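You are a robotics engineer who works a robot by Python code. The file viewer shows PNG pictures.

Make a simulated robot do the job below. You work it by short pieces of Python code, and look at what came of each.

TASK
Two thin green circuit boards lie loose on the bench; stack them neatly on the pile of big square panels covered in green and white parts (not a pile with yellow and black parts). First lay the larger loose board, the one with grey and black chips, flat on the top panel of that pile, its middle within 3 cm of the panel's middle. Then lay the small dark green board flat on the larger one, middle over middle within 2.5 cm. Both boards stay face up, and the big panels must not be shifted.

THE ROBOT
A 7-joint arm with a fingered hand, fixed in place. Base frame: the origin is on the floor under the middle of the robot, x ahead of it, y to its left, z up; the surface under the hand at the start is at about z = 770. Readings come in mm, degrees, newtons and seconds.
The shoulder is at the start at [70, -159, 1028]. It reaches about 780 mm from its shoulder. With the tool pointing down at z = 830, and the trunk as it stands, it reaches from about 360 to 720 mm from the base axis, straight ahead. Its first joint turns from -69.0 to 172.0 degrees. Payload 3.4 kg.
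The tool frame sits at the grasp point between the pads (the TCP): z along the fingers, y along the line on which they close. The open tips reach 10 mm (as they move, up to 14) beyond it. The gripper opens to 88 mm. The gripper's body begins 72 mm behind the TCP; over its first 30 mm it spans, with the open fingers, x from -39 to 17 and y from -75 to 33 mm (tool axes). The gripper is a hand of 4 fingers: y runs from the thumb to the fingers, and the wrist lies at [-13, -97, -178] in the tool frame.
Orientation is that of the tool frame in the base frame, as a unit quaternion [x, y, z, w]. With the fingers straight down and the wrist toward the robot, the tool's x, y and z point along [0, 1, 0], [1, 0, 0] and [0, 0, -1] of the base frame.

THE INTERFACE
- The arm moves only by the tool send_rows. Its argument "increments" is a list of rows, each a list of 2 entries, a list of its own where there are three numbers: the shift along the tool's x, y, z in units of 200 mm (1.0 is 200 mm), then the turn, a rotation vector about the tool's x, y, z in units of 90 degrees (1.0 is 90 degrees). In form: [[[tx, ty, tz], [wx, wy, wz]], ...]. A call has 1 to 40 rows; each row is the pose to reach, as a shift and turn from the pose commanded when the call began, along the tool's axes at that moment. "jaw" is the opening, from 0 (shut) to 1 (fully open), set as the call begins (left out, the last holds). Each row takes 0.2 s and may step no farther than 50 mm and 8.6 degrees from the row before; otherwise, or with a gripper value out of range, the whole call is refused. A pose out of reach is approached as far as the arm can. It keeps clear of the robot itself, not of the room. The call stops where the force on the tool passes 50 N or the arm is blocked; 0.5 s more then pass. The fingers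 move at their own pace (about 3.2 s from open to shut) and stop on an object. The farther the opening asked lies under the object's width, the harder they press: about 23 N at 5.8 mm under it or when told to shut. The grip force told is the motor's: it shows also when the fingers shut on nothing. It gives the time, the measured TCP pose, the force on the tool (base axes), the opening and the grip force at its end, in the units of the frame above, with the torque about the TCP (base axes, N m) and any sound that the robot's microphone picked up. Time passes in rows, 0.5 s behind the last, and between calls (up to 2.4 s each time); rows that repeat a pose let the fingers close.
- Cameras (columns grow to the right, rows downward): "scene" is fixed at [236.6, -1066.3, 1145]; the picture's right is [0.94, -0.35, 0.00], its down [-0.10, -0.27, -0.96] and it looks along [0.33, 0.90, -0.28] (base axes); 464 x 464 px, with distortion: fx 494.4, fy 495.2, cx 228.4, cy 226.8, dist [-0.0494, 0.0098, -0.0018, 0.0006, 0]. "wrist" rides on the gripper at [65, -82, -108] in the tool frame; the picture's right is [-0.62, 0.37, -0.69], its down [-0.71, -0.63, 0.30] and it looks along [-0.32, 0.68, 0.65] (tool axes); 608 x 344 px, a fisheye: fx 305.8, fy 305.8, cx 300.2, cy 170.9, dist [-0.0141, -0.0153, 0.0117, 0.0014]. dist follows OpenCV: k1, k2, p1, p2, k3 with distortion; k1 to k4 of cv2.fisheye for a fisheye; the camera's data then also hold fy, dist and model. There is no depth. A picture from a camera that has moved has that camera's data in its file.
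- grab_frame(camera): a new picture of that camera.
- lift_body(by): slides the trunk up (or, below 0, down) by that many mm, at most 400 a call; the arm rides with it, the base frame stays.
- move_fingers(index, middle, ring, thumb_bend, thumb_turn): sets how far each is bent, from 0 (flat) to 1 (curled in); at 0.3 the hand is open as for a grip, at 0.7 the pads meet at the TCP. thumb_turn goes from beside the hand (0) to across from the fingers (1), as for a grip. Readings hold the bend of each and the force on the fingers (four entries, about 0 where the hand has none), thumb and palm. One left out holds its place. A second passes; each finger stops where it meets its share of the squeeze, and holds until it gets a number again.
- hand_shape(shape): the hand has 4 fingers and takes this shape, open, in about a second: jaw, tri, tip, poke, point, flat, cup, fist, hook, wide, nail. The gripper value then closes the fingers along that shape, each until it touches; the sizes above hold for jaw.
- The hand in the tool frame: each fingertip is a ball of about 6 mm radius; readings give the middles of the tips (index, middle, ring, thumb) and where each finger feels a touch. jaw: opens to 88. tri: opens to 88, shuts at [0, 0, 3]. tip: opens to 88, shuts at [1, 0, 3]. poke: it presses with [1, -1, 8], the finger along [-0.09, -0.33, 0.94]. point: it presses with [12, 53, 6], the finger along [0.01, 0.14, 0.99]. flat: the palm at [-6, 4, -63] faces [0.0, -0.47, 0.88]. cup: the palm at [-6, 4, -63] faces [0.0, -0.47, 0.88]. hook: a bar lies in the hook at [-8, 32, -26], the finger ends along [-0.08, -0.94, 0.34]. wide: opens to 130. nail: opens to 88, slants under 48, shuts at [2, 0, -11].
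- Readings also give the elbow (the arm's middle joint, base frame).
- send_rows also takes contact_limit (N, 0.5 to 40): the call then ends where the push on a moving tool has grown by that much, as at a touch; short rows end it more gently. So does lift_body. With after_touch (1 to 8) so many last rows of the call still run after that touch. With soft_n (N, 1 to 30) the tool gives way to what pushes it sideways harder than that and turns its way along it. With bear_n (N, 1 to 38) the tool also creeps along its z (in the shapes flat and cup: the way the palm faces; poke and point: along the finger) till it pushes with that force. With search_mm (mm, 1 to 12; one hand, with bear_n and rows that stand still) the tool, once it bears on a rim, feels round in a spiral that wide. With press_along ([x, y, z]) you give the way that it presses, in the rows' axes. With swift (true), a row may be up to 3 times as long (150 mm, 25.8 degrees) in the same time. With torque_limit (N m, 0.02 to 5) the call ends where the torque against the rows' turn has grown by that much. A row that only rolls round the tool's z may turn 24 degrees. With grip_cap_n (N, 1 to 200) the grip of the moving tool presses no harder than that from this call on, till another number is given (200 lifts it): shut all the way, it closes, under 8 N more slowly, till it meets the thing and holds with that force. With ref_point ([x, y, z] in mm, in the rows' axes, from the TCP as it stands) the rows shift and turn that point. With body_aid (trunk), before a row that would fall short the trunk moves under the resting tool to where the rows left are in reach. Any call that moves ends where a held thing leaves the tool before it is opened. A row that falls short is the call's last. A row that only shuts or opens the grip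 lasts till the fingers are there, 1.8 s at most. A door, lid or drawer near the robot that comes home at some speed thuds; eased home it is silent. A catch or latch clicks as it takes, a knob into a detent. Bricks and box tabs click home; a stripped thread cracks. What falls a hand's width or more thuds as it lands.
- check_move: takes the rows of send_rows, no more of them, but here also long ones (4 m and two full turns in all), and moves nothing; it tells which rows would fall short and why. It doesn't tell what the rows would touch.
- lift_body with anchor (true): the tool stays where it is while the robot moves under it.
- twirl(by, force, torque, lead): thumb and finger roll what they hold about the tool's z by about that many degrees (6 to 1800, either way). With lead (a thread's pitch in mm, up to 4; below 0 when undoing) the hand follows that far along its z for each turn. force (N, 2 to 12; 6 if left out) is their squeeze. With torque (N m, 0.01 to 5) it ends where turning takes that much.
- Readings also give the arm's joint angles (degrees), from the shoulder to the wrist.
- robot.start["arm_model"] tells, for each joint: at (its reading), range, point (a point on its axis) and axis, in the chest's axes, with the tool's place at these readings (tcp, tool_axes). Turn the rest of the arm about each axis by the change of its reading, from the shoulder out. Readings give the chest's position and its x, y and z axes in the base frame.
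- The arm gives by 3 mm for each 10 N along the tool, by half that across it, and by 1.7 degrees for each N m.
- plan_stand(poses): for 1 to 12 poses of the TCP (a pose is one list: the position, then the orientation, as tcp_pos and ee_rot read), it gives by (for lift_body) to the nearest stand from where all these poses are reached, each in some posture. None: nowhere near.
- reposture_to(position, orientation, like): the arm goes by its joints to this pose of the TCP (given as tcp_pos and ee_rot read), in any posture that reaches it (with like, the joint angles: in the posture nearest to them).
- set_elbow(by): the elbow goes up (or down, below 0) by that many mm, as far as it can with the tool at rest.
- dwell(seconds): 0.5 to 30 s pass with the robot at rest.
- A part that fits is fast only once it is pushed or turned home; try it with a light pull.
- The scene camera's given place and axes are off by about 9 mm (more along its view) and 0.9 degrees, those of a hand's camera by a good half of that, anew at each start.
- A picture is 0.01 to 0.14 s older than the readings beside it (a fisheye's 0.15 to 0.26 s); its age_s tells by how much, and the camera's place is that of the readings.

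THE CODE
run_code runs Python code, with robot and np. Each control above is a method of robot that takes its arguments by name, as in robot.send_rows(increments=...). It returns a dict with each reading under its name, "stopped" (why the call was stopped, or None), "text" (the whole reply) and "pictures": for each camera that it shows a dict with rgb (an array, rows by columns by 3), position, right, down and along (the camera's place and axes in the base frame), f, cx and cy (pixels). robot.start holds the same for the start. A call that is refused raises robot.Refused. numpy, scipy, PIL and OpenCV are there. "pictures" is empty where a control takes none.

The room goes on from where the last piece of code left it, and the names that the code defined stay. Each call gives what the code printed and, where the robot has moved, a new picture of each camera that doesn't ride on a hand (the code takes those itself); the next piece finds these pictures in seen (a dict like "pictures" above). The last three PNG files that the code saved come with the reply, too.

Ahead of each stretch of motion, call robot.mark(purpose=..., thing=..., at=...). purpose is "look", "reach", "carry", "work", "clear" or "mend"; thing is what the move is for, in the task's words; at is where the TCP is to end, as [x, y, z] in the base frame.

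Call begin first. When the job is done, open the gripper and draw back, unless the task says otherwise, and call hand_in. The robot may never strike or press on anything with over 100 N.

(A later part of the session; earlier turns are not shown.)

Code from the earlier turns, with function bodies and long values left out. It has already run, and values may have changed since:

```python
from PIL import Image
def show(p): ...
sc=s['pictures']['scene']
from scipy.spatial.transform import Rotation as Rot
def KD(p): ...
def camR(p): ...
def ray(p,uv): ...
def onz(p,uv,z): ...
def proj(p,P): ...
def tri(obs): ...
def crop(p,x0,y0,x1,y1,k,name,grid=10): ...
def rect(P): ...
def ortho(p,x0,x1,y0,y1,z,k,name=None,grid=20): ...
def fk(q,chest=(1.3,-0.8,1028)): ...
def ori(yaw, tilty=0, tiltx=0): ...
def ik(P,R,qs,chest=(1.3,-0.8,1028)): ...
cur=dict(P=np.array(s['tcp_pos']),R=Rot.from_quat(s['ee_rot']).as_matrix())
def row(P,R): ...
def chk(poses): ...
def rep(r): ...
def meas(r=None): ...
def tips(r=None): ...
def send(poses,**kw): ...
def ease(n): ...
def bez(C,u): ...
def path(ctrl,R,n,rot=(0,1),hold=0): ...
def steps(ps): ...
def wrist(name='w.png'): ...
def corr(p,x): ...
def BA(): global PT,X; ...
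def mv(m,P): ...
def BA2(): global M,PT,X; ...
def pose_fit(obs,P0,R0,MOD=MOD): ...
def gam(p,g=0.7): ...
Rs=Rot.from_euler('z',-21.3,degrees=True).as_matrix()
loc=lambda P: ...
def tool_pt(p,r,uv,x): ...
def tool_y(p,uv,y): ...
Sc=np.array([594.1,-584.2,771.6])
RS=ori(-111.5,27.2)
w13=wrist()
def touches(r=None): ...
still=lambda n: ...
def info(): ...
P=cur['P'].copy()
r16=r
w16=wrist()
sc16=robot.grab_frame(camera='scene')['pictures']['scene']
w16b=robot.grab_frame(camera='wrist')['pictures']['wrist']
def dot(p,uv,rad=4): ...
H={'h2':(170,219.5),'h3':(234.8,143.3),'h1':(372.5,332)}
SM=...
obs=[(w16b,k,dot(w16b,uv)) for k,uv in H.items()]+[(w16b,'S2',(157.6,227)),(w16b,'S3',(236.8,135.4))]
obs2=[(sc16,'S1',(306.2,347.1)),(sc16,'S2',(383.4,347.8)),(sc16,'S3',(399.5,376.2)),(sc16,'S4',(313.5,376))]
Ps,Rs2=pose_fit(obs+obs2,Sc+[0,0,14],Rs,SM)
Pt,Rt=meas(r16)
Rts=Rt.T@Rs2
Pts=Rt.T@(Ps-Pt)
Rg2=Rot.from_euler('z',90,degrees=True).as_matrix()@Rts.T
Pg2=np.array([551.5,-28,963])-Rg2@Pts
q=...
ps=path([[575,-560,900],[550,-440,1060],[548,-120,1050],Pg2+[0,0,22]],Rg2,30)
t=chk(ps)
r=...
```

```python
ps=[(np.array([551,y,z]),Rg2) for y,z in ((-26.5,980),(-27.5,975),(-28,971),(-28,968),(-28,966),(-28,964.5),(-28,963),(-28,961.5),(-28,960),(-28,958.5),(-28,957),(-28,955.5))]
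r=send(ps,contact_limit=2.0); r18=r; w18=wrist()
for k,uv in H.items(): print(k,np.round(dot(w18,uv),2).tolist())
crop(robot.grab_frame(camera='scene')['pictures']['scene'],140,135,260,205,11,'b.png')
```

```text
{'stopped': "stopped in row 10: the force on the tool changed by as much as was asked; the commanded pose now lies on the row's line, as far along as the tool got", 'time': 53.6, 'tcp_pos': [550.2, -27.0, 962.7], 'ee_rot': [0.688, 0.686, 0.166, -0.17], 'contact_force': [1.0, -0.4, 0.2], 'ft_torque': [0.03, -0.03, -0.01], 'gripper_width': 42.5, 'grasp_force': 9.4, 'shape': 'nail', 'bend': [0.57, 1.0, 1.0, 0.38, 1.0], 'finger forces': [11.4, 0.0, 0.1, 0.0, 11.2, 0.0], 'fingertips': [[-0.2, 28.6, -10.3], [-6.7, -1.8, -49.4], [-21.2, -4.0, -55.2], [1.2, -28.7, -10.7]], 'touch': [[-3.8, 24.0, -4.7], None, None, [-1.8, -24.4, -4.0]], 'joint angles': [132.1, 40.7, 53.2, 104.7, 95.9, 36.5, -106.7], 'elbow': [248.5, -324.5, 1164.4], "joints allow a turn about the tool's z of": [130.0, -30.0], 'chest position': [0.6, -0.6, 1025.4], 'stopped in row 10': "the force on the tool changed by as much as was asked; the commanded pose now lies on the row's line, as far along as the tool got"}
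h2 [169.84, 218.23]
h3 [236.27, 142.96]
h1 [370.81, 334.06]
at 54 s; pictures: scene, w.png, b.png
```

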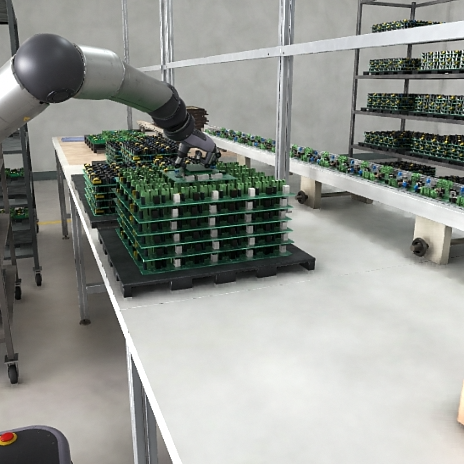

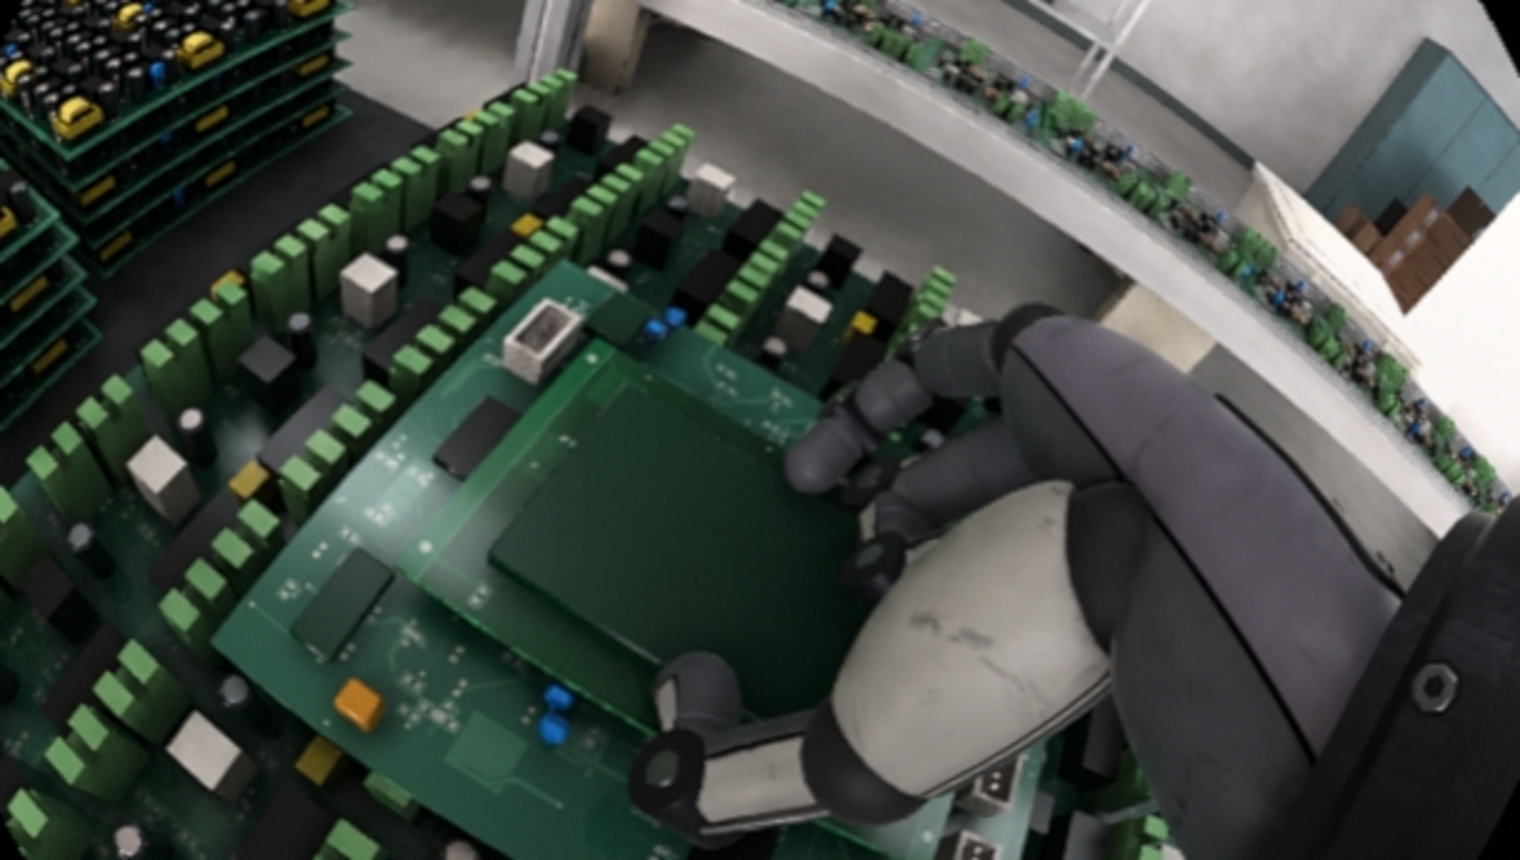

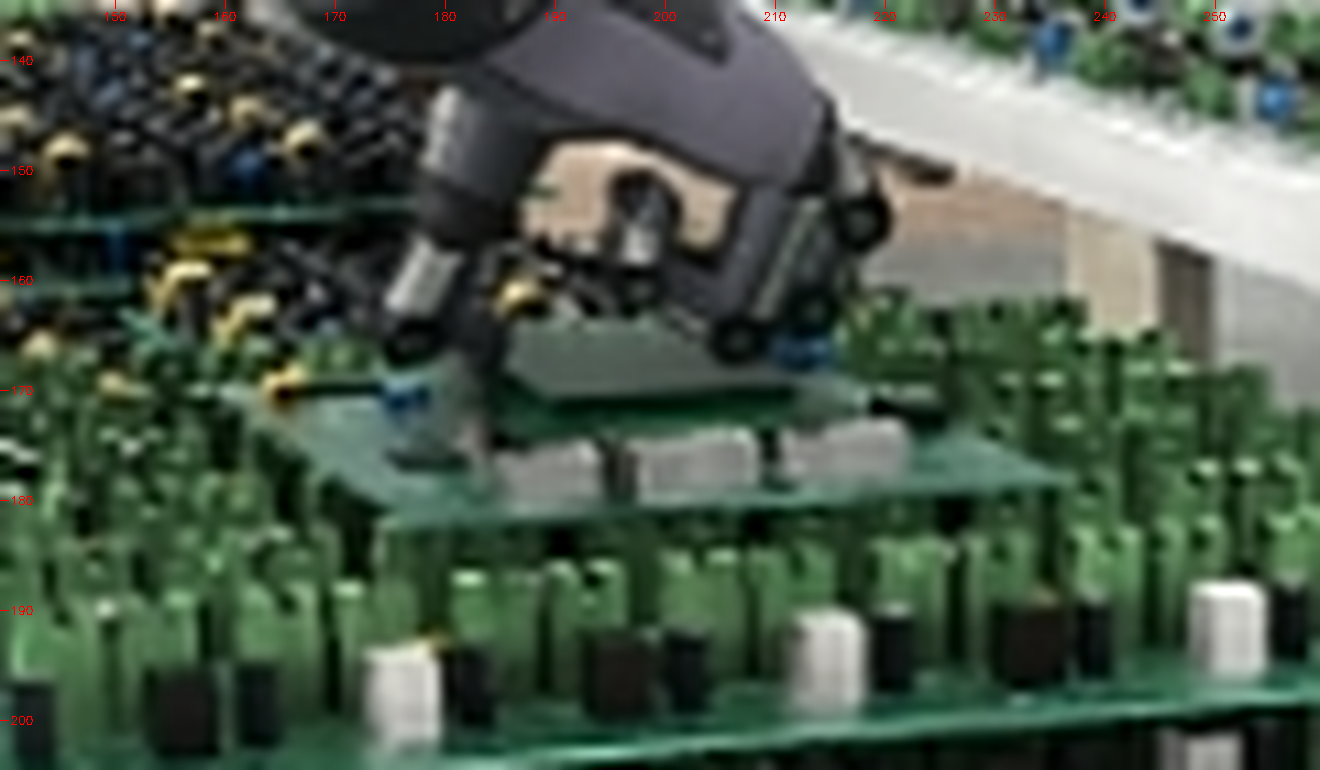

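```python
robot.mark(purpose='clear',thing='the small dark green board',at=[500,-70,1090])
cur['R']=Rg2; cur['P']=np.array([551,-28,962.7]); P=cur['P'].copy()
r=send([(P,Rg2),(P,Rg2),(P,Rg2),(P+[0,0,.5],Rg2),(P+[0,0,1],Rg2)],jaw=0.59)
if max(r['finger forces'])<1.5:
    r=send(path([P+[0,-2,24]],Rg2,5))
w19=wrist()
```

```text
{'stopped': None, 'time': 55.6, 'tcp_pos': [549.5, -27.5, 962.2], 'ee_rot': [0.688, 0.686, 0.166, -0.17], 'contact_force': [-0.1, 0.2, 0.8], 'ft_torque': [0.01, 0.0, -0.02], 'gripper_width': 53.0, 'grasp_force': 0.0, 'shape': 'nail', 'bend': [0.51, 0.97, 0.98, 0.38, 1.0], 'finger forces': [0.2, 0.0, 0.0, 0.1, 0.1, 0.0], 'fingertips': [[-1.2, 32.1, -7.4], [-6.7, -3.0, -44.3], [-21.4, -5.1, -50.7], [0.9, -33.2, -9.6]], 'touch': [[-5.3, 31.4, -1.8], None, None, None], 'joint angles': [132.2, 40.9, 53.2, 104.7, 96.1, 36.6, -106.9], 'elbow': [248.5, -323.9, 1165.2], "joints allow a turn about the tool's z of": [130.0, -30.0], 'chest position': [0.5, -0.5, 1025.5]}
{'stopped': None, 'time': 57.1, 'tcp_pos': [548.7, -27.8, 985.7], 'ee_rot': [0.688, 0.686, 0.166, -0.17], 'contact_force': [-0.4, -0.4, 0.4], 'ft_torque': [-0.02, 0.01, -0.01], 'gripper_width': 51.2, 'grasp_force': 0.0, 'shape': 'nail', 'bend': [0.51, 0.93, 0.95, 0.38, 1.0], 'finger forces': [0.0, 0.1, 0.0, 0.1, 0.0, 0.1], 'fingertips': [[-0.1, 32.5, -8.6], [-7.0, -2.9, -39.6], [-21.4, -6.1, -47.3], [-0.3, -32.8, -9.0]], 'joint angles': [133.7, 41.2, 55.3, 103.3, 99.9, 39.7, -110.0], 'elbow': [245.2, -325.6, 1169.8], "joints allow a turn about the tool's z of": [130.0, -40.0], 'chest position': [0.6, -0.6, 1025.5]}
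at 57 s; pictures: scene, w.png
```

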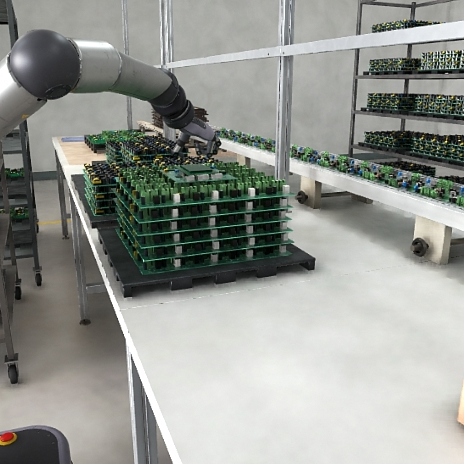

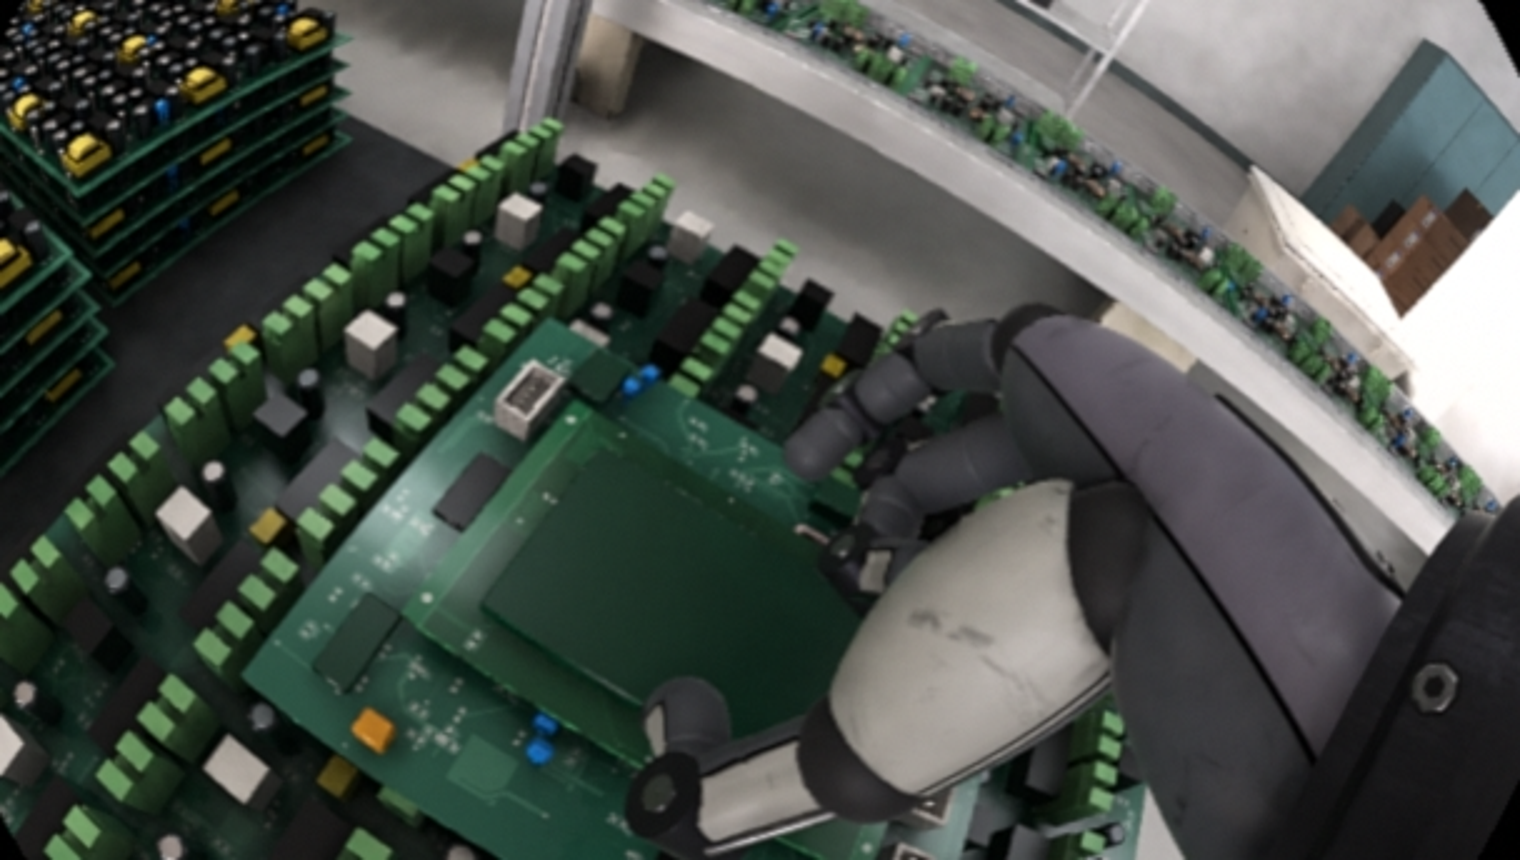

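```python
robot.mark(purpose='clear',thing='the small dark green board',at=[490,-130,1085])
ps=path([[548,-40,1050],[490,-130,1085]],ori(0,20),12,hold=1); print(steps(ps)); t=chk(ps); print(t)
if t.startswith('every'):
    r=send(ps,jaw=1.0)
w20=wrist(); sc20=robot.grab_frame(camera='scene')['pictures']['scene']
ortho(gam(corr(w20,X)),360,740,-220,160,953,3,'a.png',20)
A=np.vstack([sc['rgb'][150:300,95:325],sc20['rgb'][150:300,95:325]]); Image.fromarray(A).resize((1150,1500),Image.LANCZOS).save('b.png')
```

```text
(np.float64(21.355535889568422), np.float64(0.9751865436930724))
every row is in reach
fingertips at the last pose, as now bent (base frame): [[520.0, -130.0, 1092.0], [485.0, -148.0, 1120.0], [482.0, -163.0, 1122.0], [455.0, -131.0, 1093.0]]
{'stopped': None, 'time': 60.0, 'tcp_pos': [487.3, -127.3, 1084.7], 'ee_rot': [0.697, 0.696, 0.121, -0.123], 'contact_force': [-0.2, -0.5, -0.4], 'ft_torque': [0.01, 0.01, -0.03], 'gripper_width': 87.6, 'grasp_force': 0.0, 'shape': 'nail', 'bend': [0.3, 0.93, 0.95, 0.3, 0.97], 'finger forces': [0.0, 0.0, 0.1, 0.1, 0.0, 0.0], 'fingertips': [[-0.4, 48.9, 2.5], [-7.0, -2.9, -39.6], [-21.4, -6.1, -47.3], [0.3, -51.3, 0.7]], 'joint angles': [148.9, 56.5, 59.7, 105.4, 109.8, 63.9, -127.2], 'elbow': [175.2, -378.3, 1167.5], "joints allow a turn about the tool's z of": [120.0, -30.0], 'chest position': [0.2, -0.9, 1025.5]}
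at 60 s; pictures: scene, w.png, a.png, b.png
```

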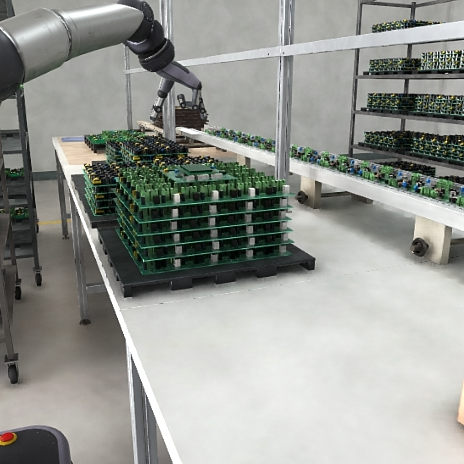

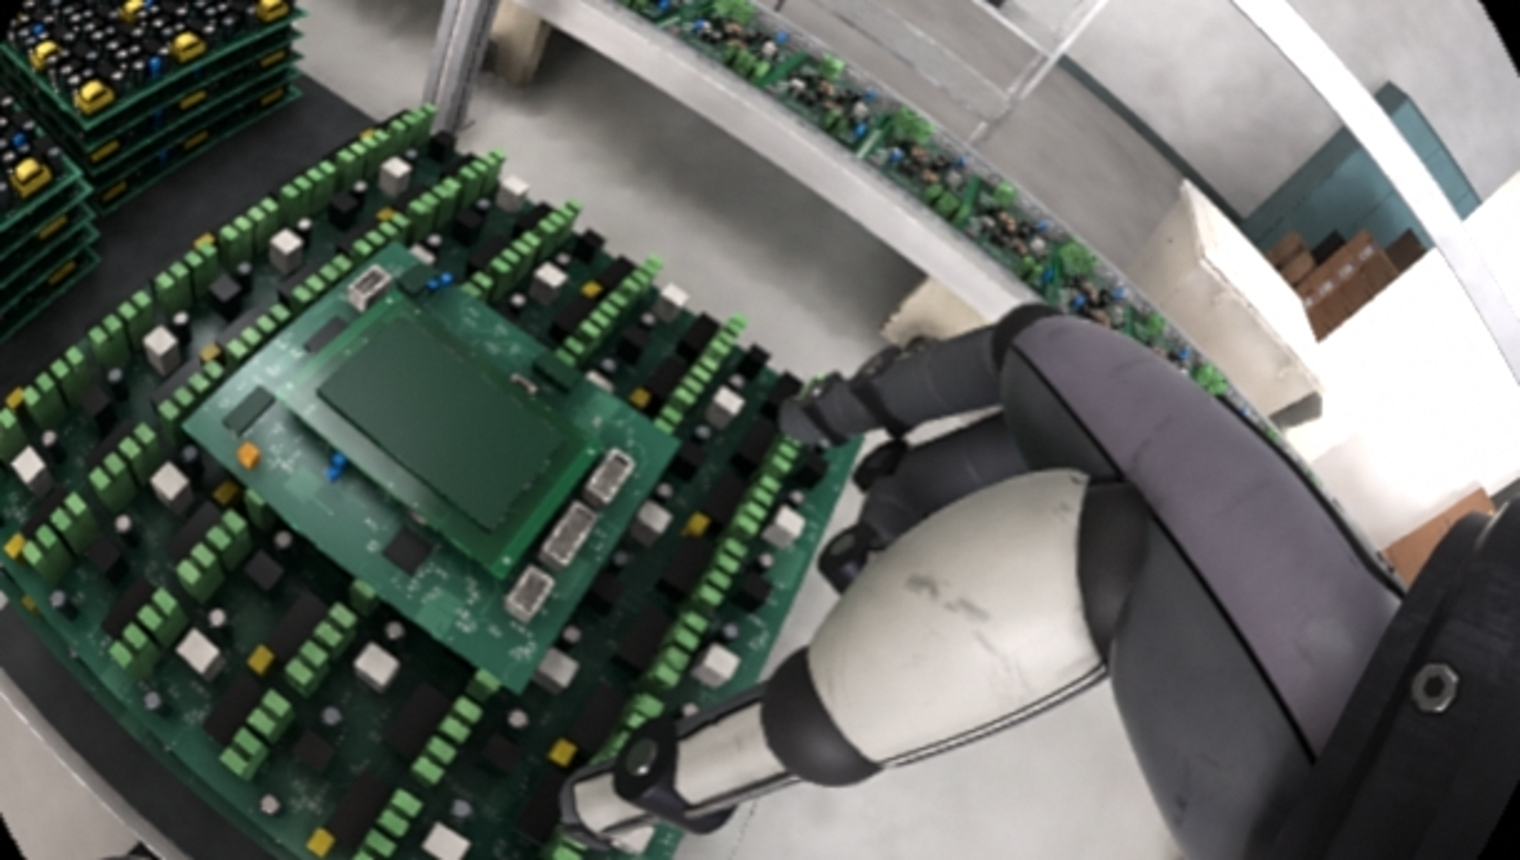

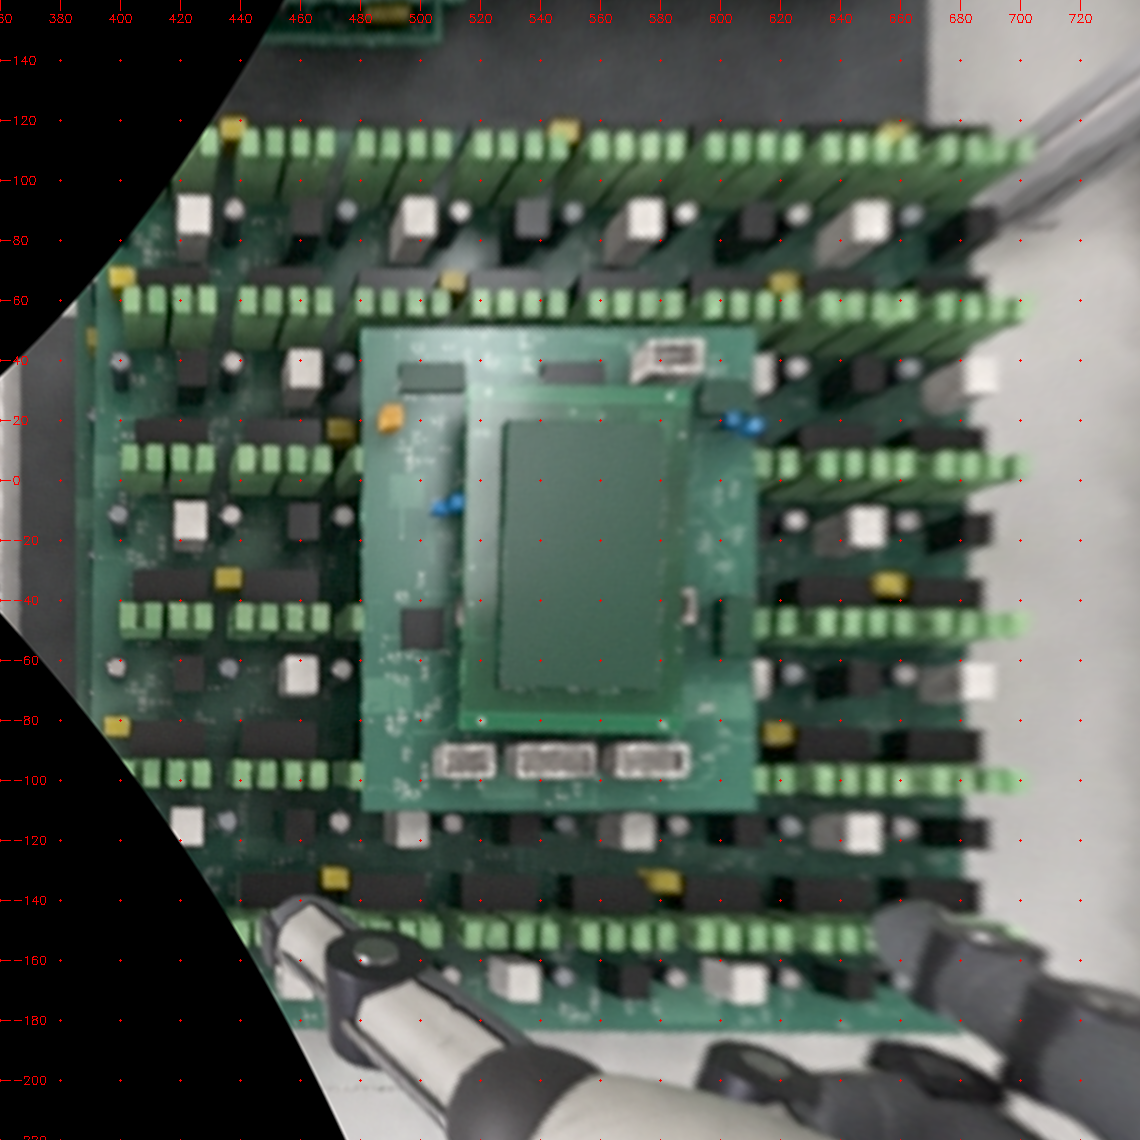

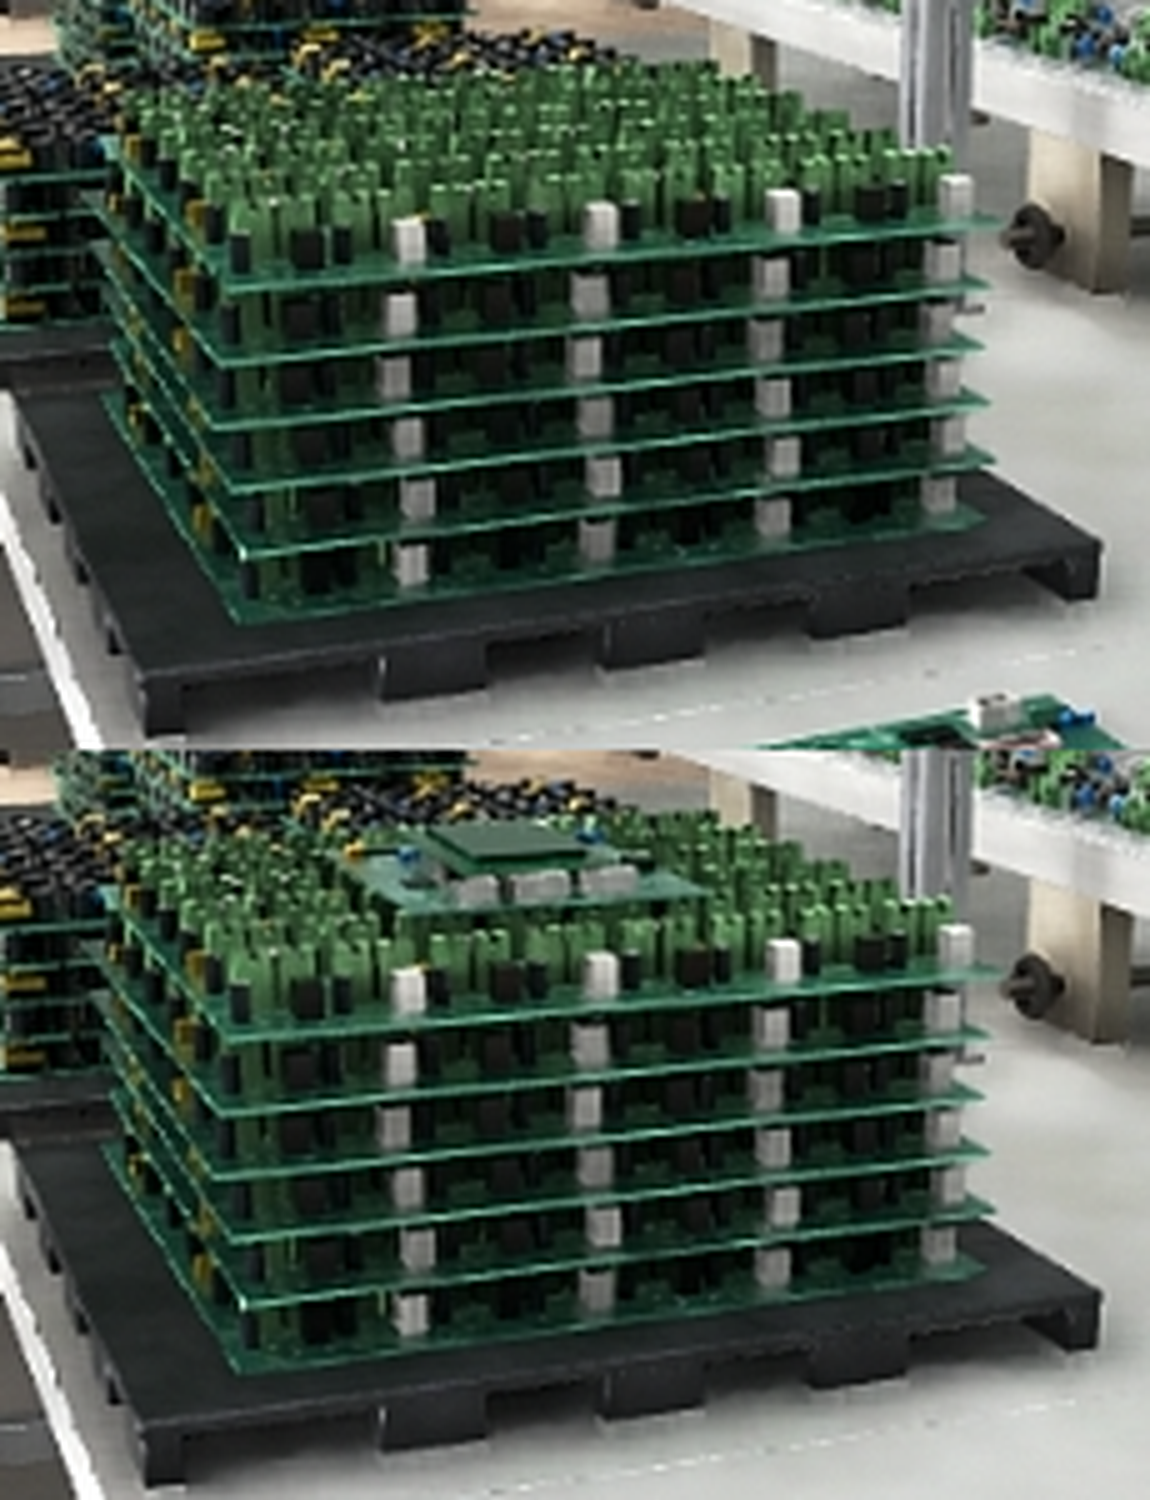

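Request:
hand_in()

```text
Handed in.
```

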